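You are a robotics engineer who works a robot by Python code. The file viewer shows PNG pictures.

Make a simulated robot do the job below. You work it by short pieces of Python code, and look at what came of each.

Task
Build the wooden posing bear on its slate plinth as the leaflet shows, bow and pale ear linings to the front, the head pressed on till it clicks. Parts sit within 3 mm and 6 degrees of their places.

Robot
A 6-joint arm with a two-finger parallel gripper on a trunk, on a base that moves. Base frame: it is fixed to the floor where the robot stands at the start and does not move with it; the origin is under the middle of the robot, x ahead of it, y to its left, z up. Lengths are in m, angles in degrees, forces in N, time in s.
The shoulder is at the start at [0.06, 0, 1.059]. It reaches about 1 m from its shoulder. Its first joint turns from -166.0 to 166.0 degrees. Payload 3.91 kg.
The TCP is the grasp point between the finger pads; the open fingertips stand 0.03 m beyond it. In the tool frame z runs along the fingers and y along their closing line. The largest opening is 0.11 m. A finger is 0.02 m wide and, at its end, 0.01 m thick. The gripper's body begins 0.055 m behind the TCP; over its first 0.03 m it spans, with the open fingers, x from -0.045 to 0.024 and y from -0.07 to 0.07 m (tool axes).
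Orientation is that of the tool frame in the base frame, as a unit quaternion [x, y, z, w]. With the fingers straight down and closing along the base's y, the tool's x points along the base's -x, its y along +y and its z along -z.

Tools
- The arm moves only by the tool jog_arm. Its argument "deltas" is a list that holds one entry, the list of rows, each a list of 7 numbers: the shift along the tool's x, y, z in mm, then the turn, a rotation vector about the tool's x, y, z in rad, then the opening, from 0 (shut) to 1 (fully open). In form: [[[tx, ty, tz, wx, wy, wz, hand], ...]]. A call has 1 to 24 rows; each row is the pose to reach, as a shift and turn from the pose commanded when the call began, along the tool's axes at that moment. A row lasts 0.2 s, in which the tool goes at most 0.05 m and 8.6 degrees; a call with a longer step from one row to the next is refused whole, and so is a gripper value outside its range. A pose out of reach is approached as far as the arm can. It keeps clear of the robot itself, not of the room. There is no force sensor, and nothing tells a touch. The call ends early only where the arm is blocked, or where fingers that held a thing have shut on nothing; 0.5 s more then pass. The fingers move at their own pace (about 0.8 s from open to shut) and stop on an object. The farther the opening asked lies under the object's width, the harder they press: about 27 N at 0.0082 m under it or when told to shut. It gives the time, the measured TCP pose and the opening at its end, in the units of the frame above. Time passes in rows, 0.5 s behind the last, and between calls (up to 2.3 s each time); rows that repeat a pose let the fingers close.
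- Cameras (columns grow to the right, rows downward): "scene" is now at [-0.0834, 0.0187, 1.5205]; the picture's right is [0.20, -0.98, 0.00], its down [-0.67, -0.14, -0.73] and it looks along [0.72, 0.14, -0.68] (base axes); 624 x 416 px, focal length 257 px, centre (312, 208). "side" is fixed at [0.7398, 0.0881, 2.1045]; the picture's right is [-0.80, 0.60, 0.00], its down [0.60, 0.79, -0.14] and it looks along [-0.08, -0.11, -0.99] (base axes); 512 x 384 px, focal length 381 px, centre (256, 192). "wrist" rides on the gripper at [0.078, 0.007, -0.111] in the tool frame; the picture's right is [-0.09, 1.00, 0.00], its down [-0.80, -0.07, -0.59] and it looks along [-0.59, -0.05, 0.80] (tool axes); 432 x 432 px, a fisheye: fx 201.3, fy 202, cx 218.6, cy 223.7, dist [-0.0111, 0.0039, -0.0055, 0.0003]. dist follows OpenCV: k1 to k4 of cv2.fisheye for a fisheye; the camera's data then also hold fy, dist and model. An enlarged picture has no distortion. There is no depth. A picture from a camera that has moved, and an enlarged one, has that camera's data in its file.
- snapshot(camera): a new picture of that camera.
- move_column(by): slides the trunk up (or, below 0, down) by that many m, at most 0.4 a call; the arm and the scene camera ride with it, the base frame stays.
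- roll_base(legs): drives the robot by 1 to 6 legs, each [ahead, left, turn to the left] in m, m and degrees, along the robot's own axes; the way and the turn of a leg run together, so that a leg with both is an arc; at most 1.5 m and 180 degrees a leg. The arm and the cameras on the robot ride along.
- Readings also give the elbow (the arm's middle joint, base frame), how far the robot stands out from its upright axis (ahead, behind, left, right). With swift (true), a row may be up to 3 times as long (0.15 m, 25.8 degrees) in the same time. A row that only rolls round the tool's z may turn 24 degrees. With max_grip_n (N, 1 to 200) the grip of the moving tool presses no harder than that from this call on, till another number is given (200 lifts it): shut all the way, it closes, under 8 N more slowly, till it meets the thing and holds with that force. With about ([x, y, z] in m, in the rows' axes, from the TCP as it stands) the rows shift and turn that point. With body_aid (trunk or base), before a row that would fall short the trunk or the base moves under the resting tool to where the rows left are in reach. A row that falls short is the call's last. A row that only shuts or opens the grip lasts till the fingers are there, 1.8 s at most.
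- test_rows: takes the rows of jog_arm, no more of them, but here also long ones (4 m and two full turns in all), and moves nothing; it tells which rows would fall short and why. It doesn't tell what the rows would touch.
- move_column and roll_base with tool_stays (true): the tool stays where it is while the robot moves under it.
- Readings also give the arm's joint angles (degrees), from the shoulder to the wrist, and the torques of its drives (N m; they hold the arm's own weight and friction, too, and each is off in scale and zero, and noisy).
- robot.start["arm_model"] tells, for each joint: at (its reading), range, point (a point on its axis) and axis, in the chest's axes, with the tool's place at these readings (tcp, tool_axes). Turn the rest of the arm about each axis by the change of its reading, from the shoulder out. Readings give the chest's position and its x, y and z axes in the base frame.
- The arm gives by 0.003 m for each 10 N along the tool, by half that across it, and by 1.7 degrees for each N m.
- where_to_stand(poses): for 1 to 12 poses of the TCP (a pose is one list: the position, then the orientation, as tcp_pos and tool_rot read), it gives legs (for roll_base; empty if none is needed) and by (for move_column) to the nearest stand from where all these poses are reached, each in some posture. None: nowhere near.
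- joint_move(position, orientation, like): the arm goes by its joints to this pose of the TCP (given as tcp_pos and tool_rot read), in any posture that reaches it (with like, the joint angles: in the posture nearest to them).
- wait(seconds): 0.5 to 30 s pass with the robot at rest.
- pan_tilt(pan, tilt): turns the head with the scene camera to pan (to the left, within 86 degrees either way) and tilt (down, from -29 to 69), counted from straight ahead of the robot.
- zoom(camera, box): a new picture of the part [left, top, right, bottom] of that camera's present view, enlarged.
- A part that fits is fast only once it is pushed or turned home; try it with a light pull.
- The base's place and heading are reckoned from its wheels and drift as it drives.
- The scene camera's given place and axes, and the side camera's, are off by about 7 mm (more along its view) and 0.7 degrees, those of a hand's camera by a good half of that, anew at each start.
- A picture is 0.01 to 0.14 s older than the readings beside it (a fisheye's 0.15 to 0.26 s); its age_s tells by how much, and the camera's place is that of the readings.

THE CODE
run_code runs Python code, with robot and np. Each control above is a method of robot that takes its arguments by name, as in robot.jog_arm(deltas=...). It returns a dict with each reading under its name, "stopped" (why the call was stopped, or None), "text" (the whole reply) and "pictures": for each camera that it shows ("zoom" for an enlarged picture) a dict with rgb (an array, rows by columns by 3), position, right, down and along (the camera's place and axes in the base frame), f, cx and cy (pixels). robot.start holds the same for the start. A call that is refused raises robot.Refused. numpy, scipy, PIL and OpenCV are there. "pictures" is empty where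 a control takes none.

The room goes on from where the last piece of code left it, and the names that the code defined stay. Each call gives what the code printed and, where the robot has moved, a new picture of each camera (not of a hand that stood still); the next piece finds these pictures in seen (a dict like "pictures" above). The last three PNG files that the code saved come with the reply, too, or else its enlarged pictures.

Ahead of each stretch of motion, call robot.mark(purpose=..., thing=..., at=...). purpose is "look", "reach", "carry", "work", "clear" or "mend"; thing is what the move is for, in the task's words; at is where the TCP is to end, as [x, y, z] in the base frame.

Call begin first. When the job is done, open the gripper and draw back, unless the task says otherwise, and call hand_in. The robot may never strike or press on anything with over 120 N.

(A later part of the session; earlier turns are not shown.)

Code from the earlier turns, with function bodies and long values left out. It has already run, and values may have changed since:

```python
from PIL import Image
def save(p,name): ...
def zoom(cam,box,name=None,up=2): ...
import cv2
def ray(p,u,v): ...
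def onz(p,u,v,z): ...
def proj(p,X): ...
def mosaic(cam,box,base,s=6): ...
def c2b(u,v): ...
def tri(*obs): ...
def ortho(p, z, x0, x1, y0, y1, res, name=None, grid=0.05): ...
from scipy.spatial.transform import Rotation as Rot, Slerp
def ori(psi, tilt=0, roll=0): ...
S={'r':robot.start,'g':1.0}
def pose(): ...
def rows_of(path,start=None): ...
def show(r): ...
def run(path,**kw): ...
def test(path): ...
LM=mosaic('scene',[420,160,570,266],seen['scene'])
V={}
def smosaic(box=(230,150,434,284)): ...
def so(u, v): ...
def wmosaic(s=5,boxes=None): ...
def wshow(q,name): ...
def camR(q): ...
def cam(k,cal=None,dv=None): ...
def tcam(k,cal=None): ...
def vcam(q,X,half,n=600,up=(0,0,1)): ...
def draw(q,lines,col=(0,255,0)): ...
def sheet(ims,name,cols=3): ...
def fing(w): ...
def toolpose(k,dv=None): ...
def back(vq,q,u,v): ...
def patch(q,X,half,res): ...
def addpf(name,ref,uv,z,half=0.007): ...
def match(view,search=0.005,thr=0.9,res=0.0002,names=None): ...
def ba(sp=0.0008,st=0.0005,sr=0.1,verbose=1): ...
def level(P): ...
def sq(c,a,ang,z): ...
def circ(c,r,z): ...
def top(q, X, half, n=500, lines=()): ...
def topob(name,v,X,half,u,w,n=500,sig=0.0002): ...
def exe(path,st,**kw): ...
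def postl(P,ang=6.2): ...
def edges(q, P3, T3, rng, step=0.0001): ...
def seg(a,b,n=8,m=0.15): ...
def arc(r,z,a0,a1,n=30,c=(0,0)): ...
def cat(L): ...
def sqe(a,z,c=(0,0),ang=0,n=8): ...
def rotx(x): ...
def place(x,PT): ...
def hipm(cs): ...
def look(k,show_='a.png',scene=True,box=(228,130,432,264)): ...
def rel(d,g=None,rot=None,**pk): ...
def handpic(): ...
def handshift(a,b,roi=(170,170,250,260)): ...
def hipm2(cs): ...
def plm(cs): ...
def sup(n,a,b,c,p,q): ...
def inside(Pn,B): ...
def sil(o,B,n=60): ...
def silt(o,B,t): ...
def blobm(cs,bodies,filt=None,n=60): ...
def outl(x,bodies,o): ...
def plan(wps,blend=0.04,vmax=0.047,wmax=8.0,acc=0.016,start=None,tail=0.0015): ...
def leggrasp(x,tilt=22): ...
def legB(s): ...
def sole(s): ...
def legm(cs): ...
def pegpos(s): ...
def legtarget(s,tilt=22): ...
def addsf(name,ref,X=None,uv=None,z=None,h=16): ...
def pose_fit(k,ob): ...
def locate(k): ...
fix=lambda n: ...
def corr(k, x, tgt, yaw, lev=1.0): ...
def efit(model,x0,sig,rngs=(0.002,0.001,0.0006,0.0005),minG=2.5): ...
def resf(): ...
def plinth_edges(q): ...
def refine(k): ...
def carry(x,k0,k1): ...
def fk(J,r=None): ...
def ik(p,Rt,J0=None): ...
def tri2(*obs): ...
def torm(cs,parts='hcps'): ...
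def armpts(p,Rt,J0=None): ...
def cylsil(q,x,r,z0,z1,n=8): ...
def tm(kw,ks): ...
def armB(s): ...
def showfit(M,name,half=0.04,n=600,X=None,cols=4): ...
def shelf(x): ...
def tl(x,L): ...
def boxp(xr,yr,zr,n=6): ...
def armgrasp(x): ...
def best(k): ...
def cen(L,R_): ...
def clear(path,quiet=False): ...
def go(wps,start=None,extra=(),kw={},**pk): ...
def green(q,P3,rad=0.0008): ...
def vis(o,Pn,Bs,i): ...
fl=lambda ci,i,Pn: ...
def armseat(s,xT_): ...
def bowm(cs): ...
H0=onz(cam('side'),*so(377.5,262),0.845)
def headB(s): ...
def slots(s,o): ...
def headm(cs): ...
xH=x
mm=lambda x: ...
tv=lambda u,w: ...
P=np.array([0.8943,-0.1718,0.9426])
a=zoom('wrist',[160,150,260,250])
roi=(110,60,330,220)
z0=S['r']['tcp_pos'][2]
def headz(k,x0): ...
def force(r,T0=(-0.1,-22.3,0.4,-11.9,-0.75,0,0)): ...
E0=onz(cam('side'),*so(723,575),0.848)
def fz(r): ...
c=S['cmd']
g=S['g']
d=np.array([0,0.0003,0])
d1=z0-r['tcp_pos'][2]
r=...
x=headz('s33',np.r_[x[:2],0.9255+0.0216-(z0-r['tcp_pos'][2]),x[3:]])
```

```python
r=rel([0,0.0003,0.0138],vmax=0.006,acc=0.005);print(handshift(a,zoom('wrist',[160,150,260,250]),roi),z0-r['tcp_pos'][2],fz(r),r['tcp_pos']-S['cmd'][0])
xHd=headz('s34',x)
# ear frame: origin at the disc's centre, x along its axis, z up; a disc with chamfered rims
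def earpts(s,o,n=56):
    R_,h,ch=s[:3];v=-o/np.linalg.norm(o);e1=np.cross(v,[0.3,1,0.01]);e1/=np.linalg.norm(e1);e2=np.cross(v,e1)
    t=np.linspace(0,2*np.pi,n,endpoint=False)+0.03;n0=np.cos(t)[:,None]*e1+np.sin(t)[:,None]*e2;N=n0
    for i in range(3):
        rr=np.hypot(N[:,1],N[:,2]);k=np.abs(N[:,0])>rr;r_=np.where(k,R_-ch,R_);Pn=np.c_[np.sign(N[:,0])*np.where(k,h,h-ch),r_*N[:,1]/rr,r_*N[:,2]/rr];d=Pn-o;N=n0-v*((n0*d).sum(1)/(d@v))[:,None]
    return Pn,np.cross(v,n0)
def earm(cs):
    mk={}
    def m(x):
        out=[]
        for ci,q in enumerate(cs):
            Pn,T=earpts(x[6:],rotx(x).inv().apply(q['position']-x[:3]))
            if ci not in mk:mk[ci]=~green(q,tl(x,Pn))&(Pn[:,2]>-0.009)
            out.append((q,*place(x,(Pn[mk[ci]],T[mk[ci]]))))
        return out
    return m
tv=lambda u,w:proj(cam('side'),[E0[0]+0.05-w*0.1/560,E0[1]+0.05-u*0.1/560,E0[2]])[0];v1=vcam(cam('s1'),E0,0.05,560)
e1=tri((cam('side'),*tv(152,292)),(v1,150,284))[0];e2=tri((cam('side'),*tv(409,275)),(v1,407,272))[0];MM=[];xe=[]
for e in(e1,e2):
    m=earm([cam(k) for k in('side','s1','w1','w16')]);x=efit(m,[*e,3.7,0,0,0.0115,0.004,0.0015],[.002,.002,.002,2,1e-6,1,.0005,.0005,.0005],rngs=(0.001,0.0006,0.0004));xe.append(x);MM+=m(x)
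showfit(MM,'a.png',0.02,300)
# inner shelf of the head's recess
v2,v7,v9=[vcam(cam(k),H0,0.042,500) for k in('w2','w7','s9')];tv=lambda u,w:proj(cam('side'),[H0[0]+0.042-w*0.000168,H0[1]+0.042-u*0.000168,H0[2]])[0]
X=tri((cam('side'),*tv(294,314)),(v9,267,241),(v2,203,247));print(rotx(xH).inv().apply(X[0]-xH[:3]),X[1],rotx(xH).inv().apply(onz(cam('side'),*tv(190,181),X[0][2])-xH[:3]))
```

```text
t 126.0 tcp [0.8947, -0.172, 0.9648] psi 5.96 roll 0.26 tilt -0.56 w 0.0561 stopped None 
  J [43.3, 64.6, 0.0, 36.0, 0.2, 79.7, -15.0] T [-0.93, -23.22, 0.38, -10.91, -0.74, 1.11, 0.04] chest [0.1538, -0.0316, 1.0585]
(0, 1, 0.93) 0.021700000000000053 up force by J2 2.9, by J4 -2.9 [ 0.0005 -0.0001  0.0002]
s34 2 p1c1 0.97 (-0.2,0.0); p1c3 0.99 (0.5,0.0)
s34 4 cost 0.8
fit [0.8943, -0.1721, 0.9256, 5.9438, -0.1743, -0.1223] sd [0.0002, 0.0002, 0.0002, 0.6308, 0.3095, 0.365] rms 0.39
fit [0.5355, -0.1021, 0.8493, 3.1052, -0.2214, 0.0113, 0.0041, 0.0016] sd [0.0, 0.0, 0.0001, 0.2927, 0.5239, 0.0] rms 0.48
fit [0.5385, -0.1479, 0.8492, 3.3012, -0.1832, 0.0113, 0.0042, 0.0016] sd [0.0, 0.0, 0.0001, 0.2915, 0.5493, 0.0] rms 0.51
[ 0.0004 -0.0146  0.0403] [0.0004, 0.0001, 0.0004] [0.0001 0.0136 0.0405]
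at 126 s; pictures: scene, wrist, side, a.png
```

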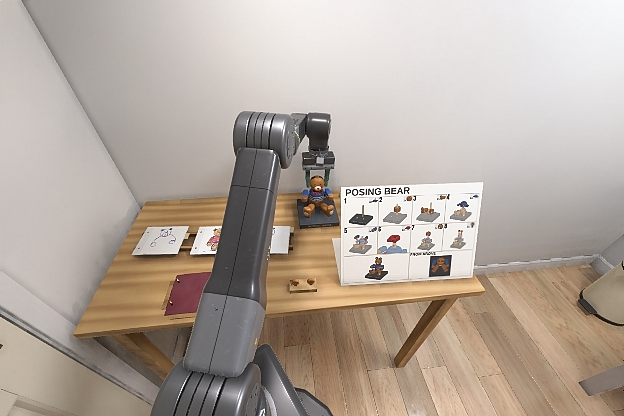

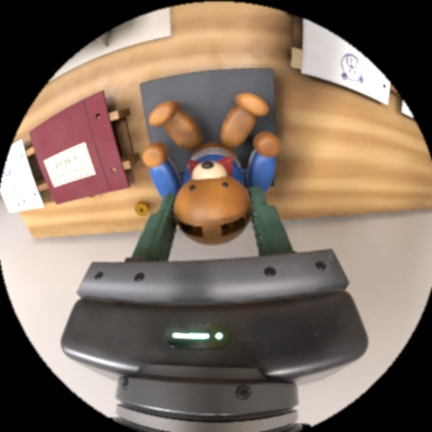

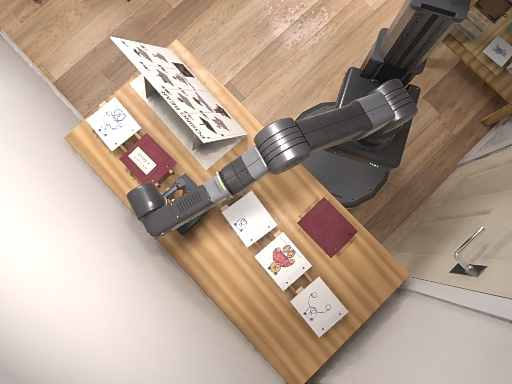

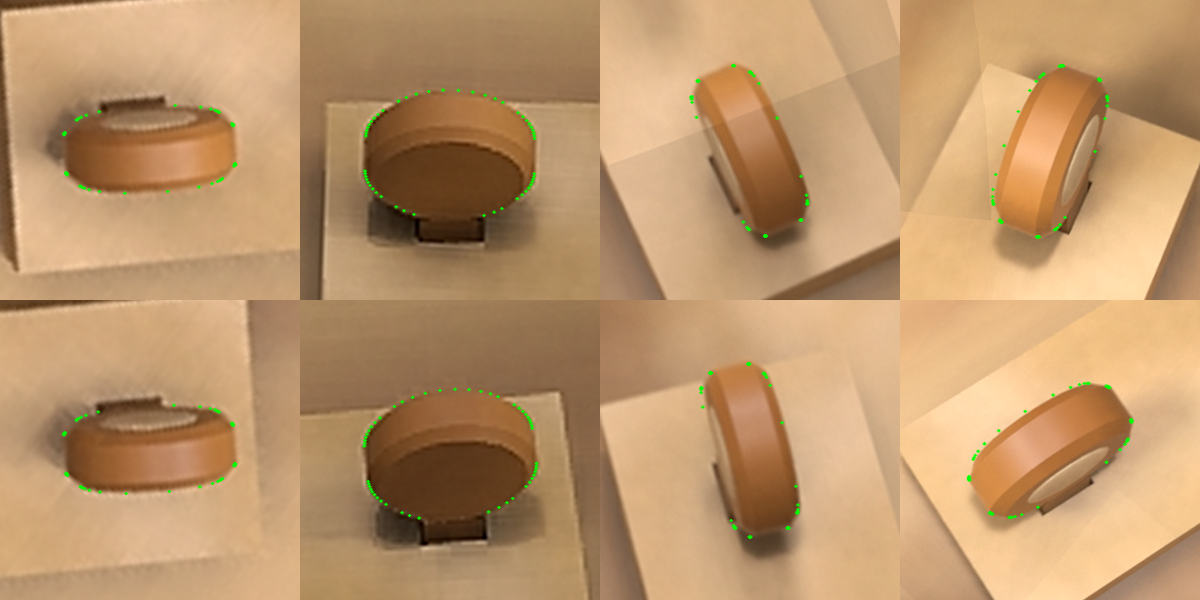

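```python
r=rel([0,0,0.0016],vmax=0.003,acc=0.004,tail=0.002);print(z0-r['tcp_pos'][2],fz(r),r['tcp_pos']-S['cmd'][0])
xHd=headz('s35',xHd)
def eargrasp(x):return x[:3]+[0,0,0.0285],ori(x[3]-90)
tg,Rg=eargrasp(xe[0]);p0=pose()[0];c=S['cmd']
wps=[(p0+[0,0,0.07],c[1],0.07),([0.70,-0.085,0.99],ori(-45),0.03),(tg+[0,0,0.065],Rg,0.026),(tg+[0,0,0.02],Rg,0.026)]
clear(plan(wps,start=pose(),blend=[0.025,0.08,0.025]));clear([(*eargrasp(xe[1]),0)])
```

```text
t 126.5 tcp [0.8947, -0.172, 0.9649] psi 5.96 roll 0.26 tilt -0.56 w 0.0561 stopped None 
  J [43.3, 64.6, 0.0, 36.1, 0.1, 79.8, -15.0] T [0.87, -24.38, 0.37, -12.66, -0.95, 0.62, -0.06] chest [0.154, -0.0317, 1.0587]
0.021600000000000064 up force by J2 6.1, by J4 2.2 [ 0.0005 -0.0001 -0.0013]
s35 2 p1c1 0.97 (0.1,0.3); p1c3 0.99 (0.5,0.2)
s35 5 cost 0.8
fit [0.8943, -0.172, 0.9256, 6.022, -0.2303, -0.1893] sd [0.0002, 0.0002, 0.0002, 0.6319, 0.3091, 0.3655] rms 0.34
18 rows; leaflet 0.066 back wall 0.055 left wall 0.450 J [ 38.  29.  -0.  34.  -0.  30. -15.] [ 43.  64.   0. 115.   0.  86.  80.]
1 rows; leaflet 0.060 back wall 0.403 left wall 0.450 J [ 48.  39.   0. 112.  -0.  28.  73.] [ 48.  39.   0. 112.  -0.  28.  73.]
at 127 s; pictures: scene, wrist, side, a.png
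```

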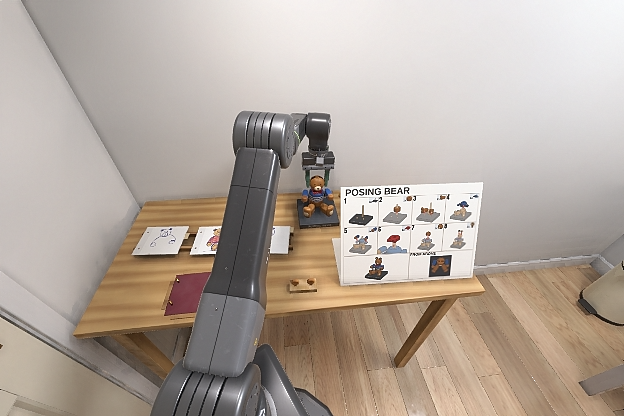

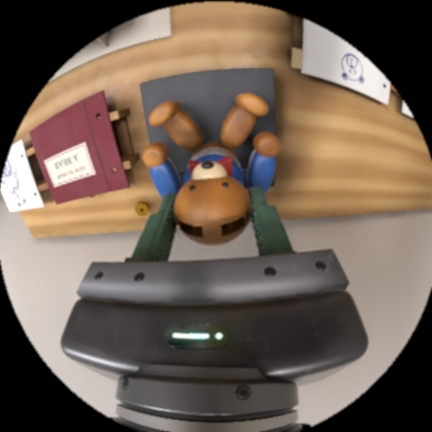

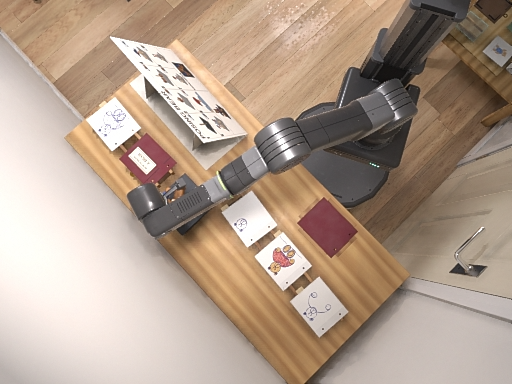

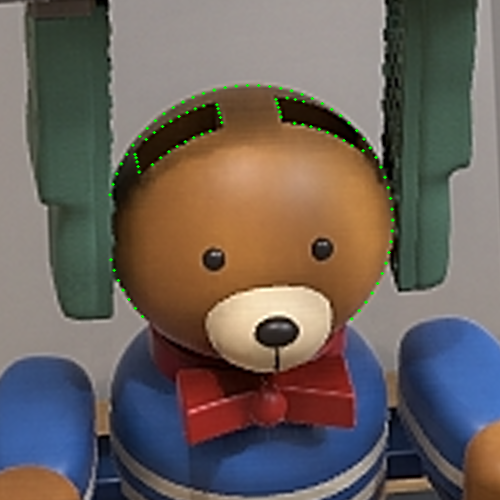

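```python
robot.mark(purpose='clear',thing='head of the bear',at=list(p0+[0,0,0.07]))
r=exe([(c[0]+[0,0,-0.0015],c[1],0.07/0.11)],c);print('offset',r['tcp_pos']-S['cmd'][0])
robot.mark(purpose='reach',thing='first ear of the bear',at=list(tg))
r=go(wps,start=pose(),blend=[0.025,0.08,0.025]);print('offset',r['tcp_pos']-S['cmd'][0])
look('w36',None);V['t36']=dict(zoom('side',[135,175,220,239]),cam='side')
m=headm([cam('t36'),cam('s36')]);x=efit(m,xHd,[.001,.001,.002,2,1,1,*fix(8)],rngs=(0.001,0.0006,0.0005));M2=m(x);xHf=x
m=earm([cam('w36')]);x=efit(m,xe[0],[.002,.002,.0005,1,1e-6,1e-6,*fix(3)],rngs=(0.0015,0.0006,0.0004));xe0=x;showfit(M2+m(x),'a.png',0.04,500)
```

```text
t 127.4 tcp [0.8936, -0.1734, 0.9659] psi 6.07 roll 0.38 tilt -0.67 w 0.0701 stopped None 
  J [43.3, 64.7, 0.0, 35.9, 0.1, 80.1, -15.0] T [-0.58, -21.55, 0.51, -12.3, -0.69, 0.1, 0.06] chest [0.1532, -0.0312, 1.059]
offset [-0.0006 -0.0015  0.0012]
19 rows; leaflet 0.066 back wall 0.056 left wall 0.450 J [ 38.  29.  -0.  33.  -0.  30. -15.] [ 43.  65.   0. 115.   0.  86.  80.]
t 131.9 tcp [0.5347, -0.101, 0.8993] psi -86.76 roll -0.07 tilt -0.25 w 0.0275 stopped None 
  J [41.1, 34.8, 0.0, 114.7, 0.2, 30.5, 79.7] T [-0.57, -10.98, 0.21, -4.87, -0.46, 0.0, 0.04] chest [0.1514, -0.0315, 1.0594]
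offset [-0.0008  0.0011  0.0015]
w36 5 p1c1 0.97 (0.7,0.2); lab1 0.92 (-0.6,2.1); lab3 0.94 (0.6,1.5); lab4 0.98 (-0.4,2.3); lab5 0.98 (-0.3,2.1)
w36 5 cost 2.2 tool [ 0.5348 -0.1018  0.8994] [-86.62   0.02  -0.05] reading-tool [-0.1  0.8 -0.1]
s36 0 
s36 1 cost 0.0
fit [0.8947, -0.1717, 0.9257, 6.1507, 0.2609, -0.8693] sd [0.0001, 0.0001, 0.0001, 0.2408, 0.2024, 0.2152] rms 0.4
fit [0.5355, -0.1019, 0.849, 3.374] sd [0.0, 0.0002, 0.0003, 0.3374] rms 0.31
at 132 s; pictures: scene, wrist, side, a.png
```

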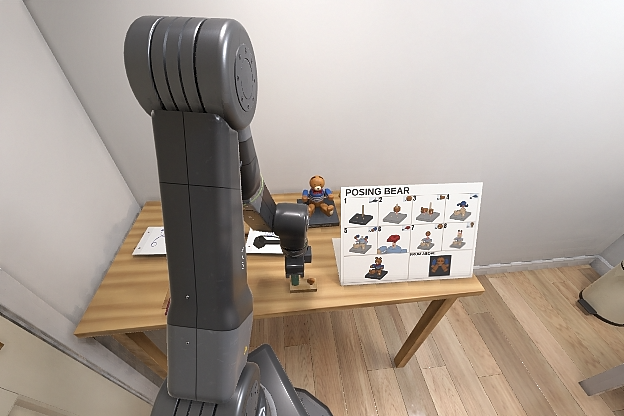

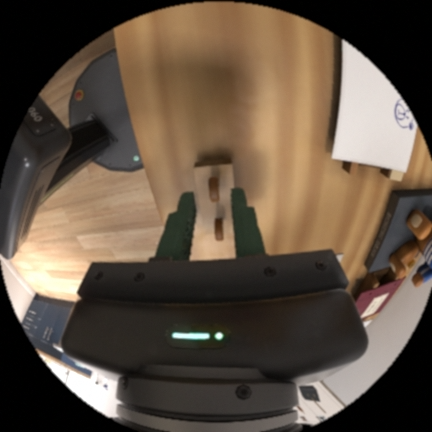

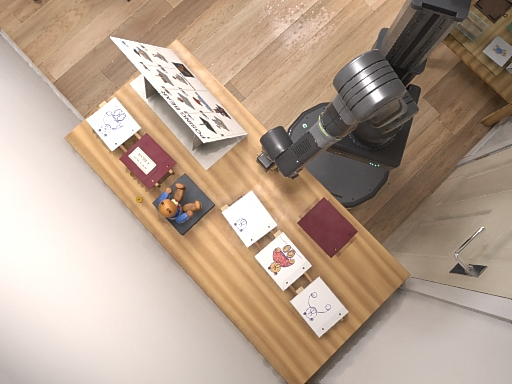

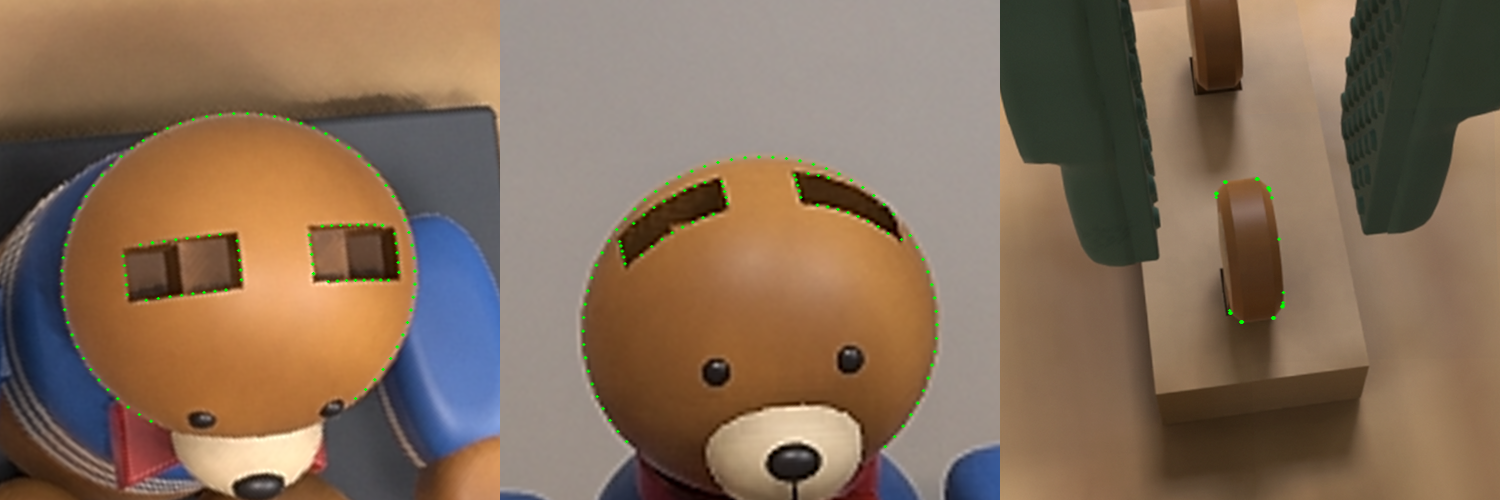

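```python
tg,Rg=eargrasp(np.r_[xe0[:3],3.3])
r=go([(tg,Rg,0.02)],start=best('w36'),extra=[0],tail=0.003);print('offset',r['tcp_pos']-S['cmd'][0])
def earseat(s):return np.r_[np.r_[0.8943,-0.1718,0.9256]+Rot.from_euler('z',6.15,degrees=True).apply([0,s*0.0181,0.0517]),186.15,0,0,xe[0][6:]]
xs_=earseat(1);tt,Rr=eargrasp(xs_)
if 0.006<r['width']<0.011:
    robot.mark(purpose='carry',thing='first ear of the bear',at=list(tt))
    wps=[(tg+[0,0,0.07],Rg),([0.70,-0.10,1.035],ori(0)),(tt+[0,0,0.05],Rr),(tt+[0,0,0.026],Rr)]
    r=go(wps,blend=[0.04,0.08,0.012],wmax=13,acc=0.012,kw=dict(swift=True));print('offset',r['tcp_pos']-S['cmd'][0])
    look('w37',None);refine('w37')
    t,Rt=toolpose('w37');x=xs_.copy();x[:3]=t-[0,0,0.0285]
    m=earm([cam('w37'),cam('s37')]);showfit(m(x),'a.png',0.045,750,X=x[:3]-[0,0,0.02])
```

```text
t 133.3 tcp [0.5346, -0.1025, 0.8781] psi -86.76 roll -0.33 tilt 0.15 w 0.0069 stopped None 
  J [40.9, 38.5, 0.0, 114.9, -0.6, 26.9, 80.7] T [0.19, -11.42, 0.36, -4.04, -0.34, -0.06, -0.02] chest [0.1513, -0.0314, 1.0594]
offset [-0.0009 -0.0006  0.0006]
22 rows; leaflet 0.058 back wall 0.055 left wall 0.450 J [  39.   28.   -0.   33.   -0.   26. -104.] [ 42.  60.   0. 115.  -0.  88.  80.]
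t 138.2 tcp [0.8956, -0.1543, 1.0311] psi 96.00 roll 0.09 tilt -0.08 w 0.0069 stopped None 
  J [41.8, 60.8, 0.0, 33.2, -0.1, 85.9, -103.5] T [0.09, -21.32, 0.31, -12.7, -0.76, 0.04, 0.03] chest [0.1528, -0.0308, 1.0587]
offset [ 0.0032 -0.0005 -0.0007]
w37 9 p1c1 0.97 (-0.9,-0.5); p1c3 0.98 (-0.2,-0.7); p1nose 0.96 (-0.5,-0.1); p1eL 0.99 (-0.4,-0.1); p1eR 0.98 (-0.4,-0.2); nut 0.99 (1.2,-2.1); bk4 0.93 (-2.9,0.4); lab4 0.93 (0.6,-2.1); lab5 0.93 (1.3,-2.2)
w37 9 cost 8.8 tool [ 0.8946 -0.1539  1.0299] [95.96  0.04 -0.06] reading-tool [ 1.  -0.4  1.2]
s37 4 p1c1 0.96 (-0.3,0.2); p1c3 0.99 (0.4,0.2); p1nose 0.97 (0.1,0.4); p1eR 0.98 (0.1,0.4)
s37 8 cost 1.4
w37 edges 67 cost 15.4 tool [ 0.8946 -0.1538  1.0296] [95.99  0.03  0.01] reading-tool [ 1.  -0.5  1.5]
at 138 s; pictures: scene, wrist, side, a.png
```

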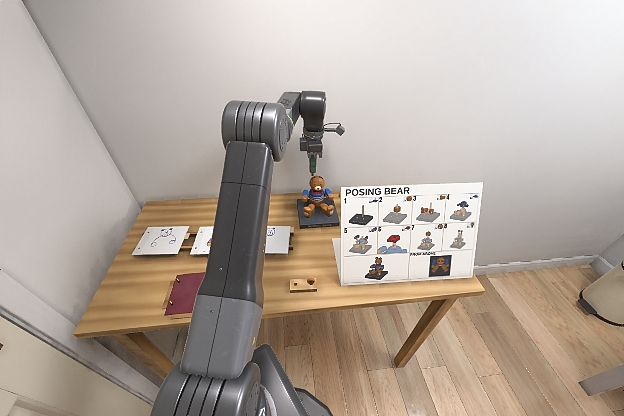

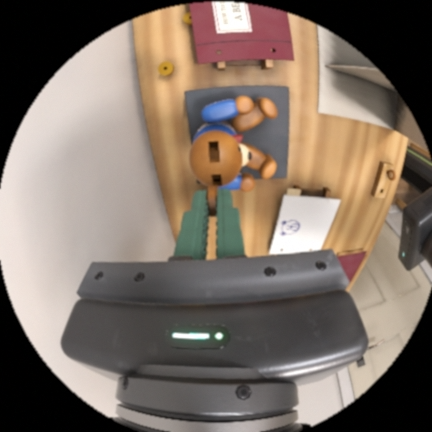

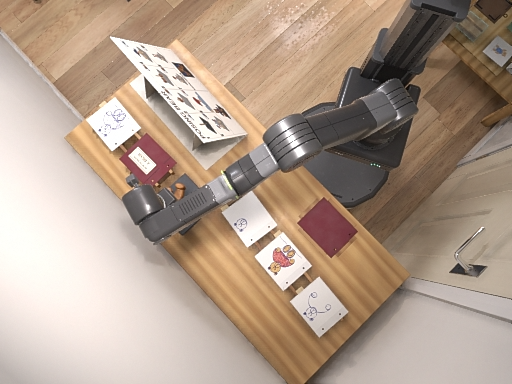

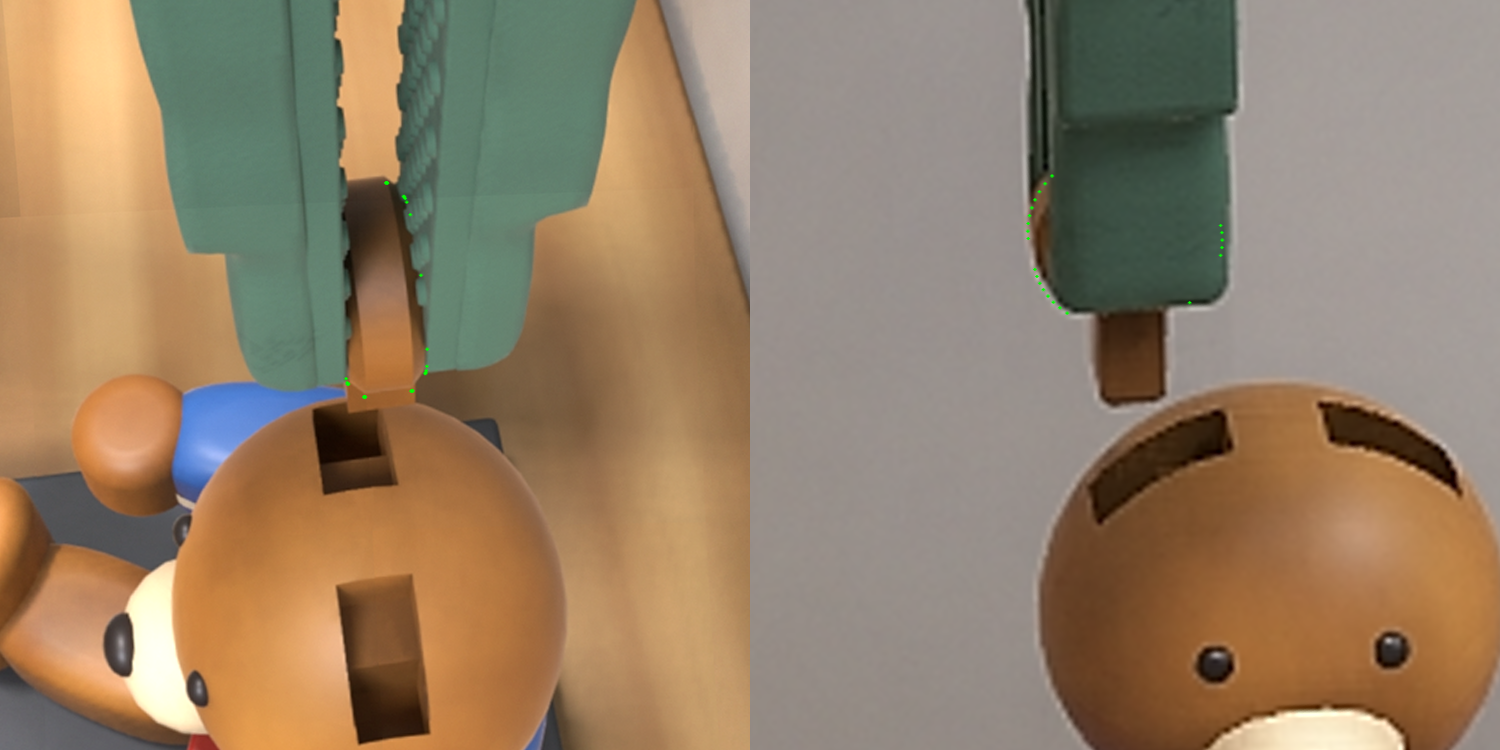

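```python
def stemm(kw,ks):
    qw,qs=cam(kw),cam(ks)
    def m(x):
        w,Ln,ch=x[6:9]   # ear frame: +x front, +y towards the hand camera
        A=cat([seg([-w,w,-Ln+ch],[w,w,-Ln+ch],8),seg([w,w,-Ln+ch],[w,w,-Ln+ch+0.003],4),seg([-w,w,-Ln+ch],[-w,w,-Ln+ch+0.003],4)])
        o=rotx(x).inv().apply(qw['position']-x[:3]);an=np.arctan2(o[2],o[1]);b=np.arccos(0.0113/np.hypot(o[1],o[2]))
        A=cat([A]+[seg([-0.0025,0.0113*np.cos(an+s*b),0.0113*np.sin(an+s*b)],[0.0025,0.0113*np.cos(an+s*b),0.0113*np.sin(an+s*b)],6) for s in(1,-1)])
        B=cat([seg([w,w,-Ln+ch],[w,w,-0.014],10),seg([-w,-w,-Ln+ch],[-w,-w,-0.018],10),seg([w-0.001,-0.003,-Ln],[w-0.001,0.003,-Ln],5)])
        return [(qw,*place(x,A)),(qs,*place(x,B))]
    return m
def headfit(kw,ks):
    m0=headm([cam(kw),cam(ks)]);qw=cam(kw)
    def m(x):
        o=m0(x[:14]);o[0]=(qw,*cat([o[0][1:]]+[place(x,seg([-0.003,s*x[14],0.0404],[0.003,s*x[14],0.0404],6)) for s in(1,-1)]));return o
    y=efit(m,np.r_[xHf[:14],0.0139],[.001,.001,.001,2,.5,.5,*fix(4),.0003,.0003,.0002,1e-6,.0005],rngs=(0.001,0.0006,0.0004),minG=1.5);return y,m(y)
y,M1=headfit('w37','s37')
m=stemm('w37','s37');x=efit(m,np.r_[t-[0,0.0005,0.0285],186,0,0,0.0039,0.0245,0.0015],[.001,.002,.0007,.3,1,.3,.0002,.002,.0005],rngs=(0.0012,0.0006,0.0004),minG=1.5);xl=x
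showfit([(M1[i][0],*cat([M1[i][1:],m(x)[i][1:]])) for i in(0,1)],'a.png',0.035,700,X=x[:3]-[0,0.005,0.022])
def sock(y,s):return tl(y,[y[13],s*(y[11]+y[14])/2,0.0404])
print('stem tip',tl(x,[0,0,-x[7]]),'socket',sock(y,1),'offset',(tl(x,[0,0,-x[7]])-sock(y,1))*1000)
```

```text
fit [0.8933, -0.1716, 0.9265, 6.1029, 0.1143, -0.7286, 0.0057, 0.0221, 0.0045, 0.0136] sd [0.0001, 0.0001, 0.0001, 0.1352, 0.1437, 0.1373] rms 0.49
fit [0.8947, -0.1541, 1.0025, 185.9599, 0.7523, 0.0126, 0.0039, 0.0237, 0.002] sd [0.0001, 0.0002, 0.0004, 0.2932, 0.666, 0.2972] rms 0.42
stem tip [ 0.8947 -0.1544  0.9788] socket [ 0.8912 -0.154   0.9669] offset [ 3.5057 -0.4525 11.8805]
at 138 s; pictures: a.png
```

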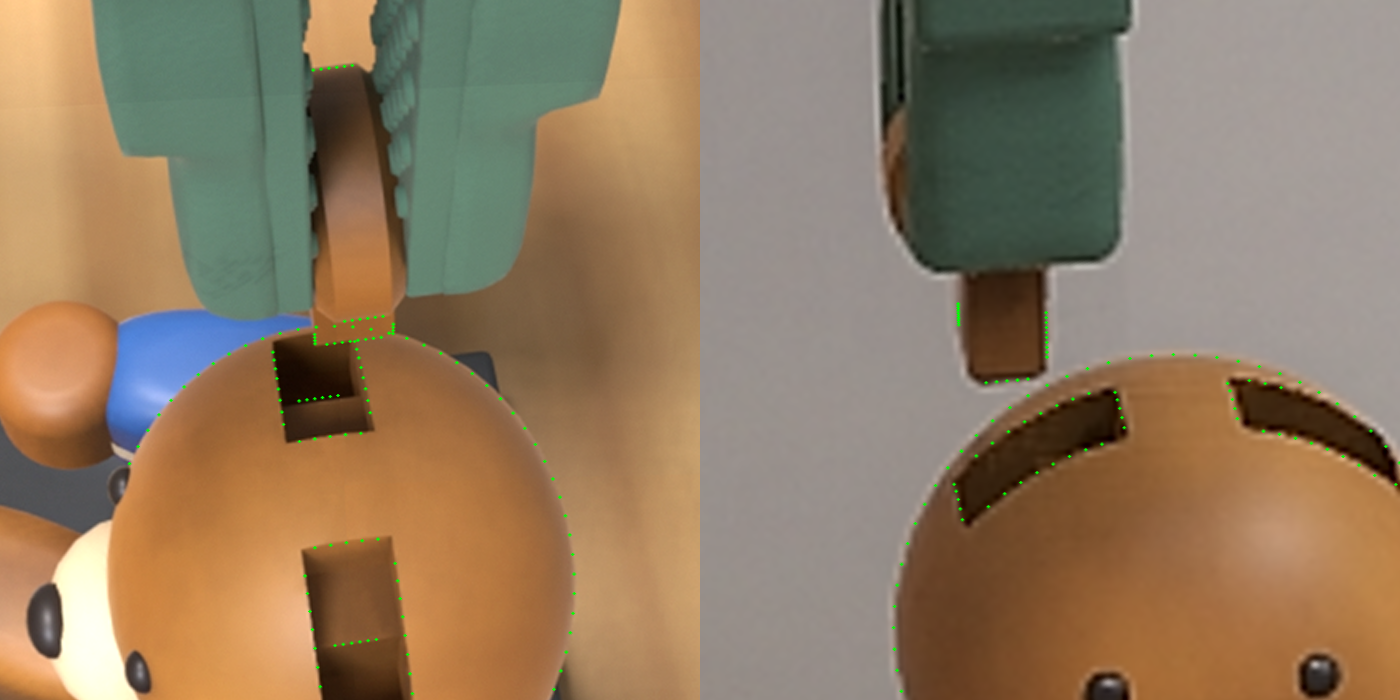

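```python
r=rel([-0.0031,0.0003,-0.0045],vmax=0.004,acc=0.004,tail=0.0007)
def earcheck(k,k0,xl,s):
    kw,ks='w'+k,'s'+k;look(kw,None);refine(kw);y,M1=headfit(kw,ks)
    m=stemm(kw,ks);x=efit(m,carry(xl,k0,kw),[.0005,.001,.0005,.2,.3,.2,*fix(3)],rngs=(0.001,0.0006,0.0004),minG=1.5)
    showfit([(M1[i][0],*cat([M1[i][1:],m(x)[i][1:]])) for i in(0,1)],'a.png',0.03,450,X=x[:3]-[0,0.0,0.022])
    d=tl(x,[0,0,-x[7]])-sock(y,s);print('offset',d*1000);return x,d
xl,d=earcheck('38','w37',xl,1)
```

```text
t 139.1 tcp [0.8899, -0.1539, 1.0248] psi 96.00 roll 0.09 tilt -0.08 w 0.0069 stopped None 
  J [41.8, 60.2, 0.0, 35.1, -0.1, 84.6, -103.5] T [-0.13, -21.73, 0.36, -12.26, -0.76, -0.06, -0.01] chest [0.1528, -0.0308, 1.0587]
w38 10 p1c1 0.97 (-1.4,-1.6); p1c3 0.98 (-1.0,-1.8); p1c4 0.94 (-0.7,-1.5); p1nose 0.96 (-1.2,-1.4); p1eL 0.98 (-1.1,-1.4); p1eR 0.98 (-1.2,-1.4); nut 0.99 (-0.2,-2.7); bk4 0.93 (-2.8,-1.1); lab4 0.94 (-0.6,-2.9); lab5 0.93 (-0.1,-2.9)
w38 10 cost 6.6 tool [ 0.8904 -0.1535  1.0256] [95.95 -0.07  0.07] reading-tool [-0.5 -0.4 -0.8]
s38 4 p1c1 0.96 (-0.2,0.2); p1c3 0.99 (0.4,0.2); p1nose 0.97 (0.1,0.4); p1eR 0.98 (0.1,0.4)
s38 8 cost 1.6
w38 edges 67 cost 9.7 tool [ 0.8904 -0.1535  1.0255] [95.97 -0.08  0.08] reading-tool [-0.5 -0.4 -0.7]
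fit [0.8932, -0.1717, 0.9265, 6.0264, 0.1821, -0.8738, 0.0057, 0.0221, 0.0045, 0.0136] sd [0.0001, 0.0001, 0.0001, 0.1349, 0.1352, 0.1428] rms 0.49
fit [0.8906, -0.1537, 0.9985, 185.9107, 0.7378, 0.1175] sd [0.0001, 0.0001, 0.0002, 0.1979, 0.2165, 0.1977] rms 0.4
offset [-0.4115  0.1148  7.8958]
at 139 s; pictures: scene, wrist, side, a.png
```

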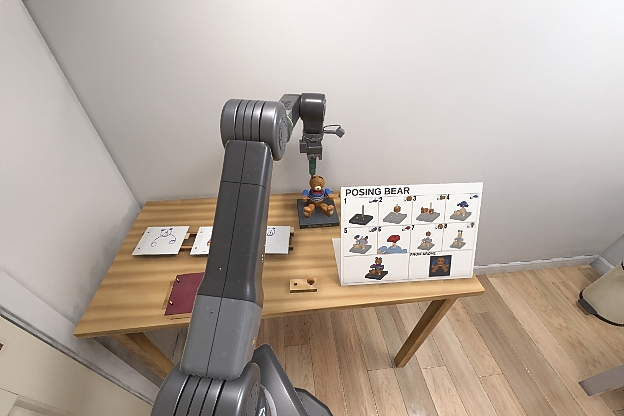

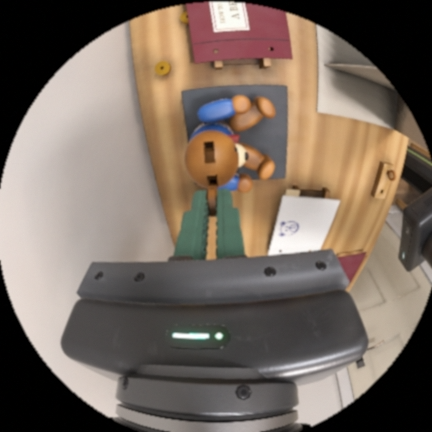

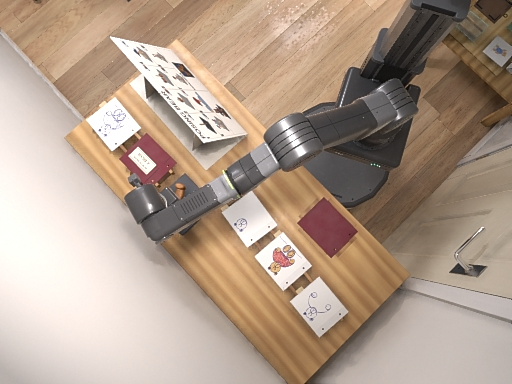

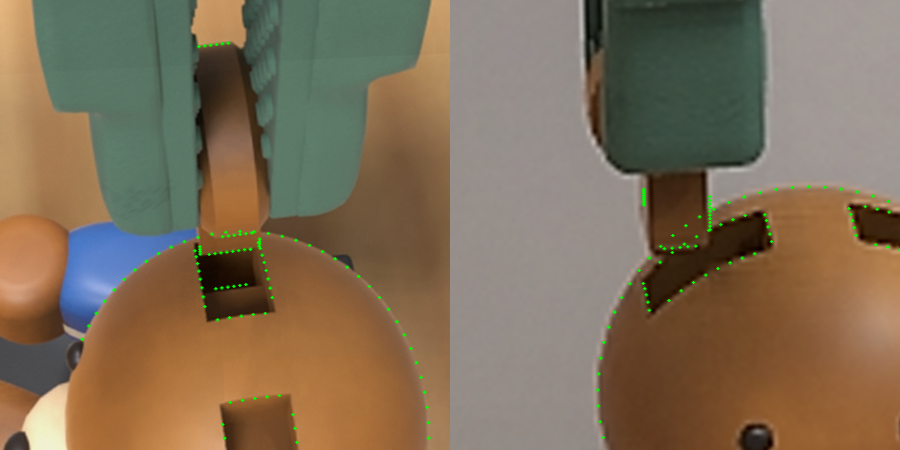

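```python
def earin(d):
    a=zoom('wrist',[175,165,245,235]);roi=(190,130,260,280);z0=S['r']['tcp_pos'][2];c=S['cmd'];e=np.r_[-0.8*d[:2],0]
    r=go([(c[0]+e+[0,0,-0.002],c[1]),(c[0]+e+[0,0,-(d[2]+0.0045)],c[1])],vmax=0.0035,acc=0.004,blend=0.001)
    sh=handshift(a,zoom('wrist',[175,165,245,235]),roi);print(sh,z0-r['tcp_pos'][2],fz(r))
    if z0-r['tcp_pos'][2]>d[2]+0.0022 and abs(sh[1])<4:
        r=rel([0,0,-0.0085],vmax=0.004,acc=0.004);print(handshift(a,zoom('wrist',[175,165,245,235]),roi),z0-r['tcp_pos'][2],fz(r))
    sheet([zoom('scene',[265,150,369,219])['rgb'],zoom('wrist',[165,135,265,235])['rgb']],'b.png')
earin(d)
```

```text
t 140.4 tcp [0.8919, -0.1534, 1.0128] psi 96.00 roll -0.08 tilt -0.09 w 0.0069 stopped None 
  J [41.9, 60.7, 0.0, 36.2, -0.1, 82.9, -103.5] T [1.35, -21.19, 0.32, -11.07, -0.75, 0.25, -0.05] chest [0.1529, -0.0307, 1.0587]
(0, 4, 0.91) 0.01200000000000001 up force by J2 -2.8, by J4 -2.4
at 140 s; pictures: scene, wrist, side, b.png
```

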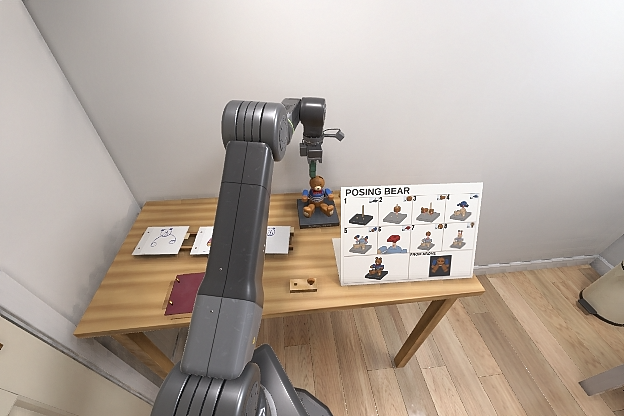

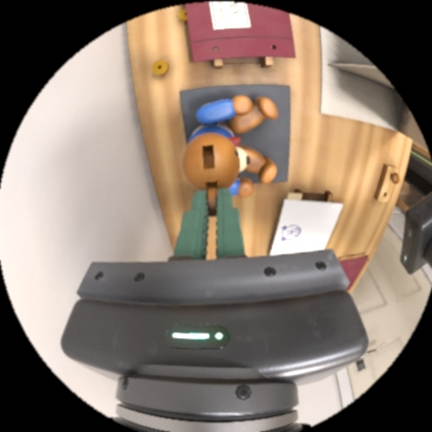

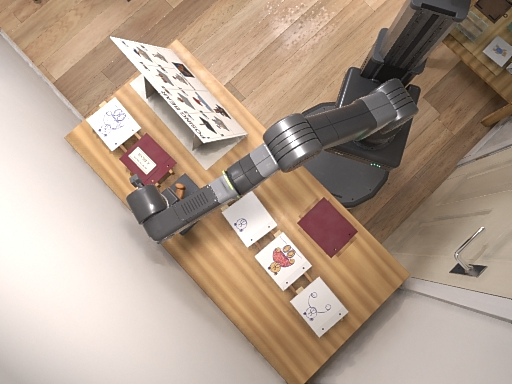

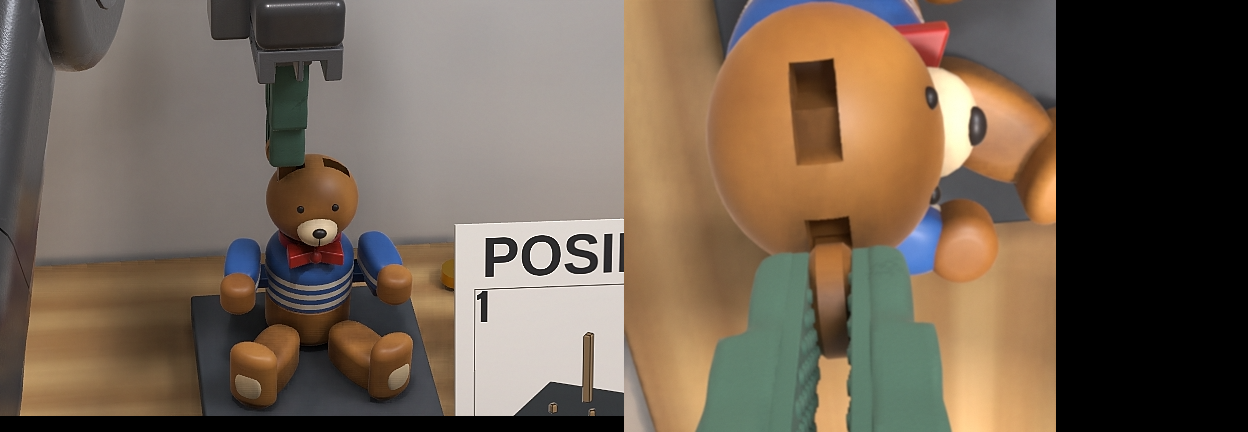

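```python
z1=S['r']['tcp_pos'][2]
r=rel([0,0.0002,-0.0085],vmax=0.004,acc=0.004);print(z1-r['tcp_pos'][2],fz(r))
look('w39',None);refine('w39');x=carry(xl,'w38','w39');print(x[:3]-[0.8932,-0.1717,0.9265])
m=stemm('w39','s39');showfit(m(x),'a.png',0.03,500,X=x[:3]-[0,0.005,0.008])
# ear height in the leaflet's finished picture
Image.fromarray(LM['rgb'][435:590,100:260]).resize((800,775),Image.LANCZOS).save('b.png')
```

```text
t 141.3 tcp [0.8905, -0.1551, 1.0067] psi 96.00 roll -0.08 tilt -0.09 w 0.0069 stopped None 
  J [41.8, 61.0, 0.0, 36.8, -0.1, 82.0, -103.5] T [0.71, -20.21, 0.32, -10.21, -0.68, 0.34, -0.02] chest [0.1527, -0.0307, 1.0587]
0.006099999999999994 up force by J2 -5.6, by J4 -4.9
w39 7 p1c1 0.97 (1.5,0.0); p1c3 0.98 (0.9,0.1); p1nose 0.96 (0.7,0.0); p1eL 0.98 (0.7,-0.0); p1eR 0.98 (0.7,0.1); nut 0.99 (0.6,0.6); bk4 0.93 (1.4,-0.9)
w39 7 cost 4.4 tool [ 0.8903 -0.1537  1.0067] [95.99 -0.13  0.08] reading-tool [ 0.2 -1.4 -0. ]
s39 4 p1c1 0.96 (-0.3,0.2); p1c3 0.99 (0.4,0.3); p1nose 0.97 (0.1,0.3); p1eR 0.97 (0.1,0.3)
s39 8 cost 1.6
w39 edges 66 cost 8.0 tool [ 0.8902 -0.1535  1.0066] [95.99 -0.12  0.05] reading-tool [ 0.3 -1.6  0.1]
[-0.0028  0.0179  0.0531]
at 141 s; pictures: scene, wrist, side, a.png, b.png
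```

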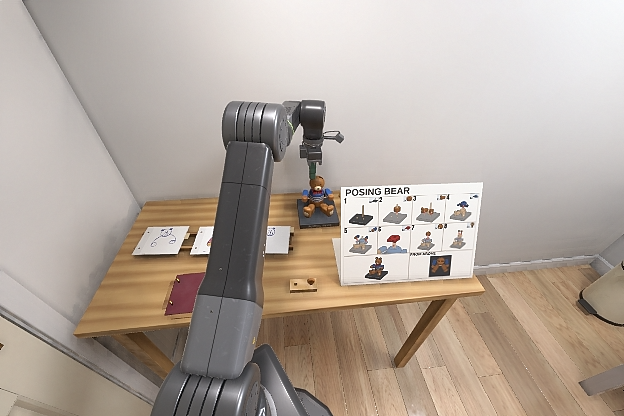

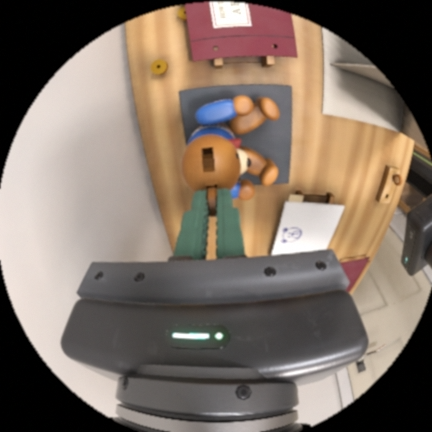

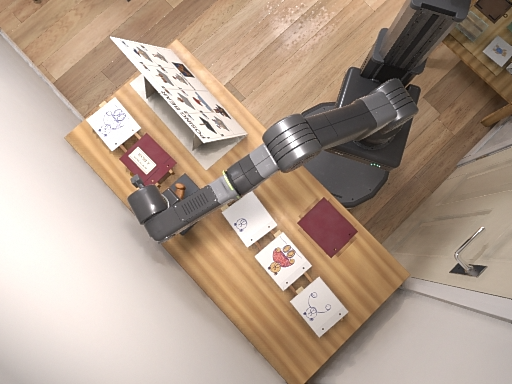

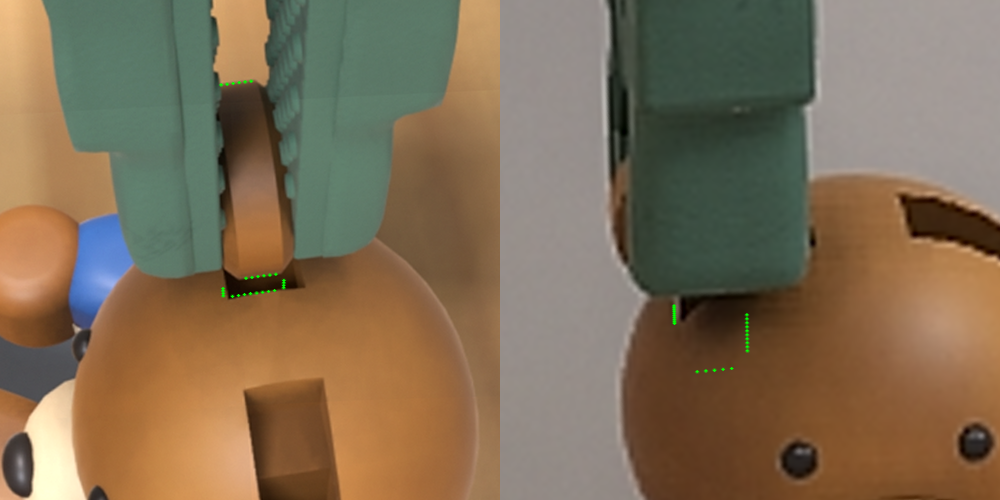

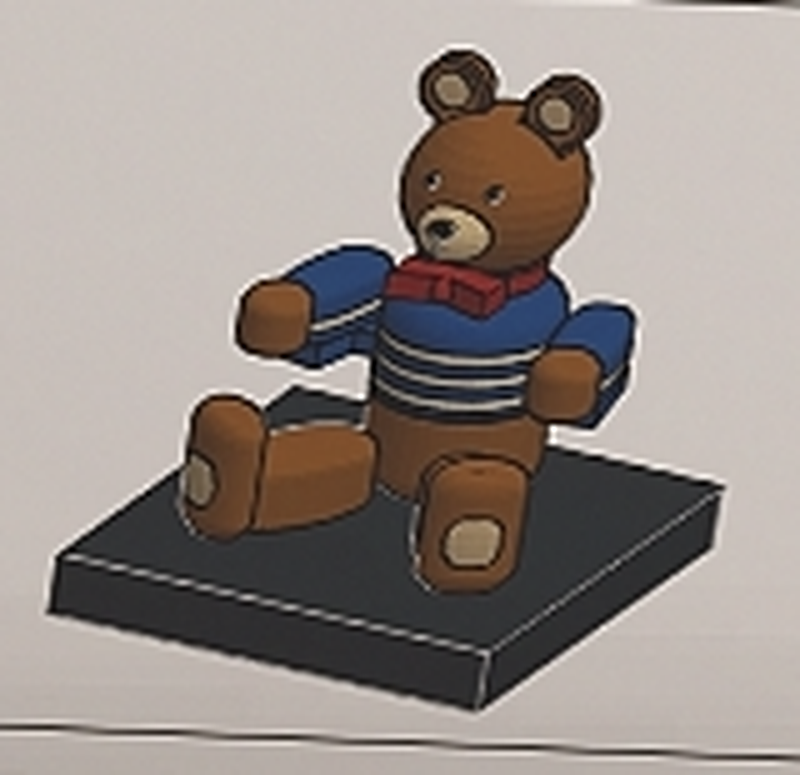

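```python
c=S['cmd'];tg,Rg=eargrasp(xe[1])
robot.mark(purpose='clear',thing='first ear of the bear',at=list(c[0]+[0,0,0.045]))
r=exe([(c[0]+[0,0,0.001],c[1],0.02/0.11)],c);print('offset',r['tcp_pos']-S['cmd'][0])
robot.mark(purpose='reach',thing='second ear of the bear',at=list(tg));p0=pose()[0]
wps=[(p0+[0,0,0.042],c[1],0.022),([0.70,-0.10,1.035],ori(0),0.026),(tg+[0,0,0.075],Rg,0.026),(tg+[0,0,0.02],Rg,0.026)]
r=go(wps,start=pose(),blend=[0.018,0.08,0.03],wmax=13,acc=0.012,kw=dict(swift=True));print('offset',r['tcp_pos']-S['cmd'][0])
look('w40',None);V['t40']=dict(zoom('side',[135,175,220,239]),cam='side')
m=earm([cam('t40'),cam('s40')]);x=efit(m,earseat(1)+np.r_[0,0,0.001,np.zeros(6)],[.001,.001,.002,3,1e-6,2,*fix(3)],rngs=(0.0015,0.0006,0.0005));M2=m(x);print('ear 1 off',(x[:3]-earseat(1)[:3])*1000)
m=earm([cam('w40')]);x=efit(m,xe[1],[.002,.002,.0005,1,1e-6,1e-6,*fix(3)],rngs=(0.002,0.001,0.0006,0.0004));xe0=x;showfit(M2+m(x),'a.png',0.04,500)
```

```text
t 142.1 tcp [0.8889, -0.154, 1.0051] psi 96.00 roll 0.01 tilt -0.16 w 0.02 stopped None 
  J [41.9, 61.1, 0.0, 36.8, -0.1, 82.0, -103.5] T [-0.24, -21.17, 0.26, -12.69, -0.78, 0.07, 0.03] chest [0.1528, -0.0308, 1.0586]
offset [-0.0007 -0.0006 -0.0023]
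22 rows; leaflet 0.052 back wall 0.058 left wall 0.450 J [  40.   28.   -0.   35.   -0.   32. -104.] [ 48.  61.   0. 112.  -0.  85.  73.]
t 146.6 tcp [0.538, -0.1493, 0.8993] psi -86.76 roll -0.08 tilt -0.08 w 0.0259 stopped None 
  J [48.3, 36.1, 0.0, 111.4, 0.1, 32.6, 72.8] T [0.12, -12.19, 0.17, -4.77, -0.4, -0.01, -0.08] chest [0.152, -0.0316, 1.0597]
offset [-0.0005 -0.0014  0.0016]
w40 5 p1c1 0.93 (-0.9,-1.7); lab1 0.93 (-4.5,1.4); lab3 0.95 (-3.2,1.1); lab4 0.99 (-4.1,1.5); lab5 0.99 (-4.2,1.2)
w40 5 cost 5.8 tool [ 0.5384 -0.1486  0.8997] [-86.56   0.2   -0.17] reading-tool [-0.4 -0.7 -0.4]
s40 4 p1c1 0.93 (0.0,0.3); p1nose 0.98 (0.0,0.3); p1eL 0.99 (0.1,0.4); p1eR 0.99 (0.1,0.3)
s40 4 cost 0.1
fit [0.8915, -0.1538, 0.9772, 187.4183, 0.0157] sd [0.0001, 0.0001, 0.0002, 0.6564, 1.0735] rms 0.56
ear 1 off [-0.829  -0.0113 -0.1033]
fit [0.5391, -0.149, 0.8483, 2.9275] sd [0.0001, 0.0002, 0.0004, 0.3891] rms 0.56
at 147 s; pictures: scene, wrist, side, a.png
```

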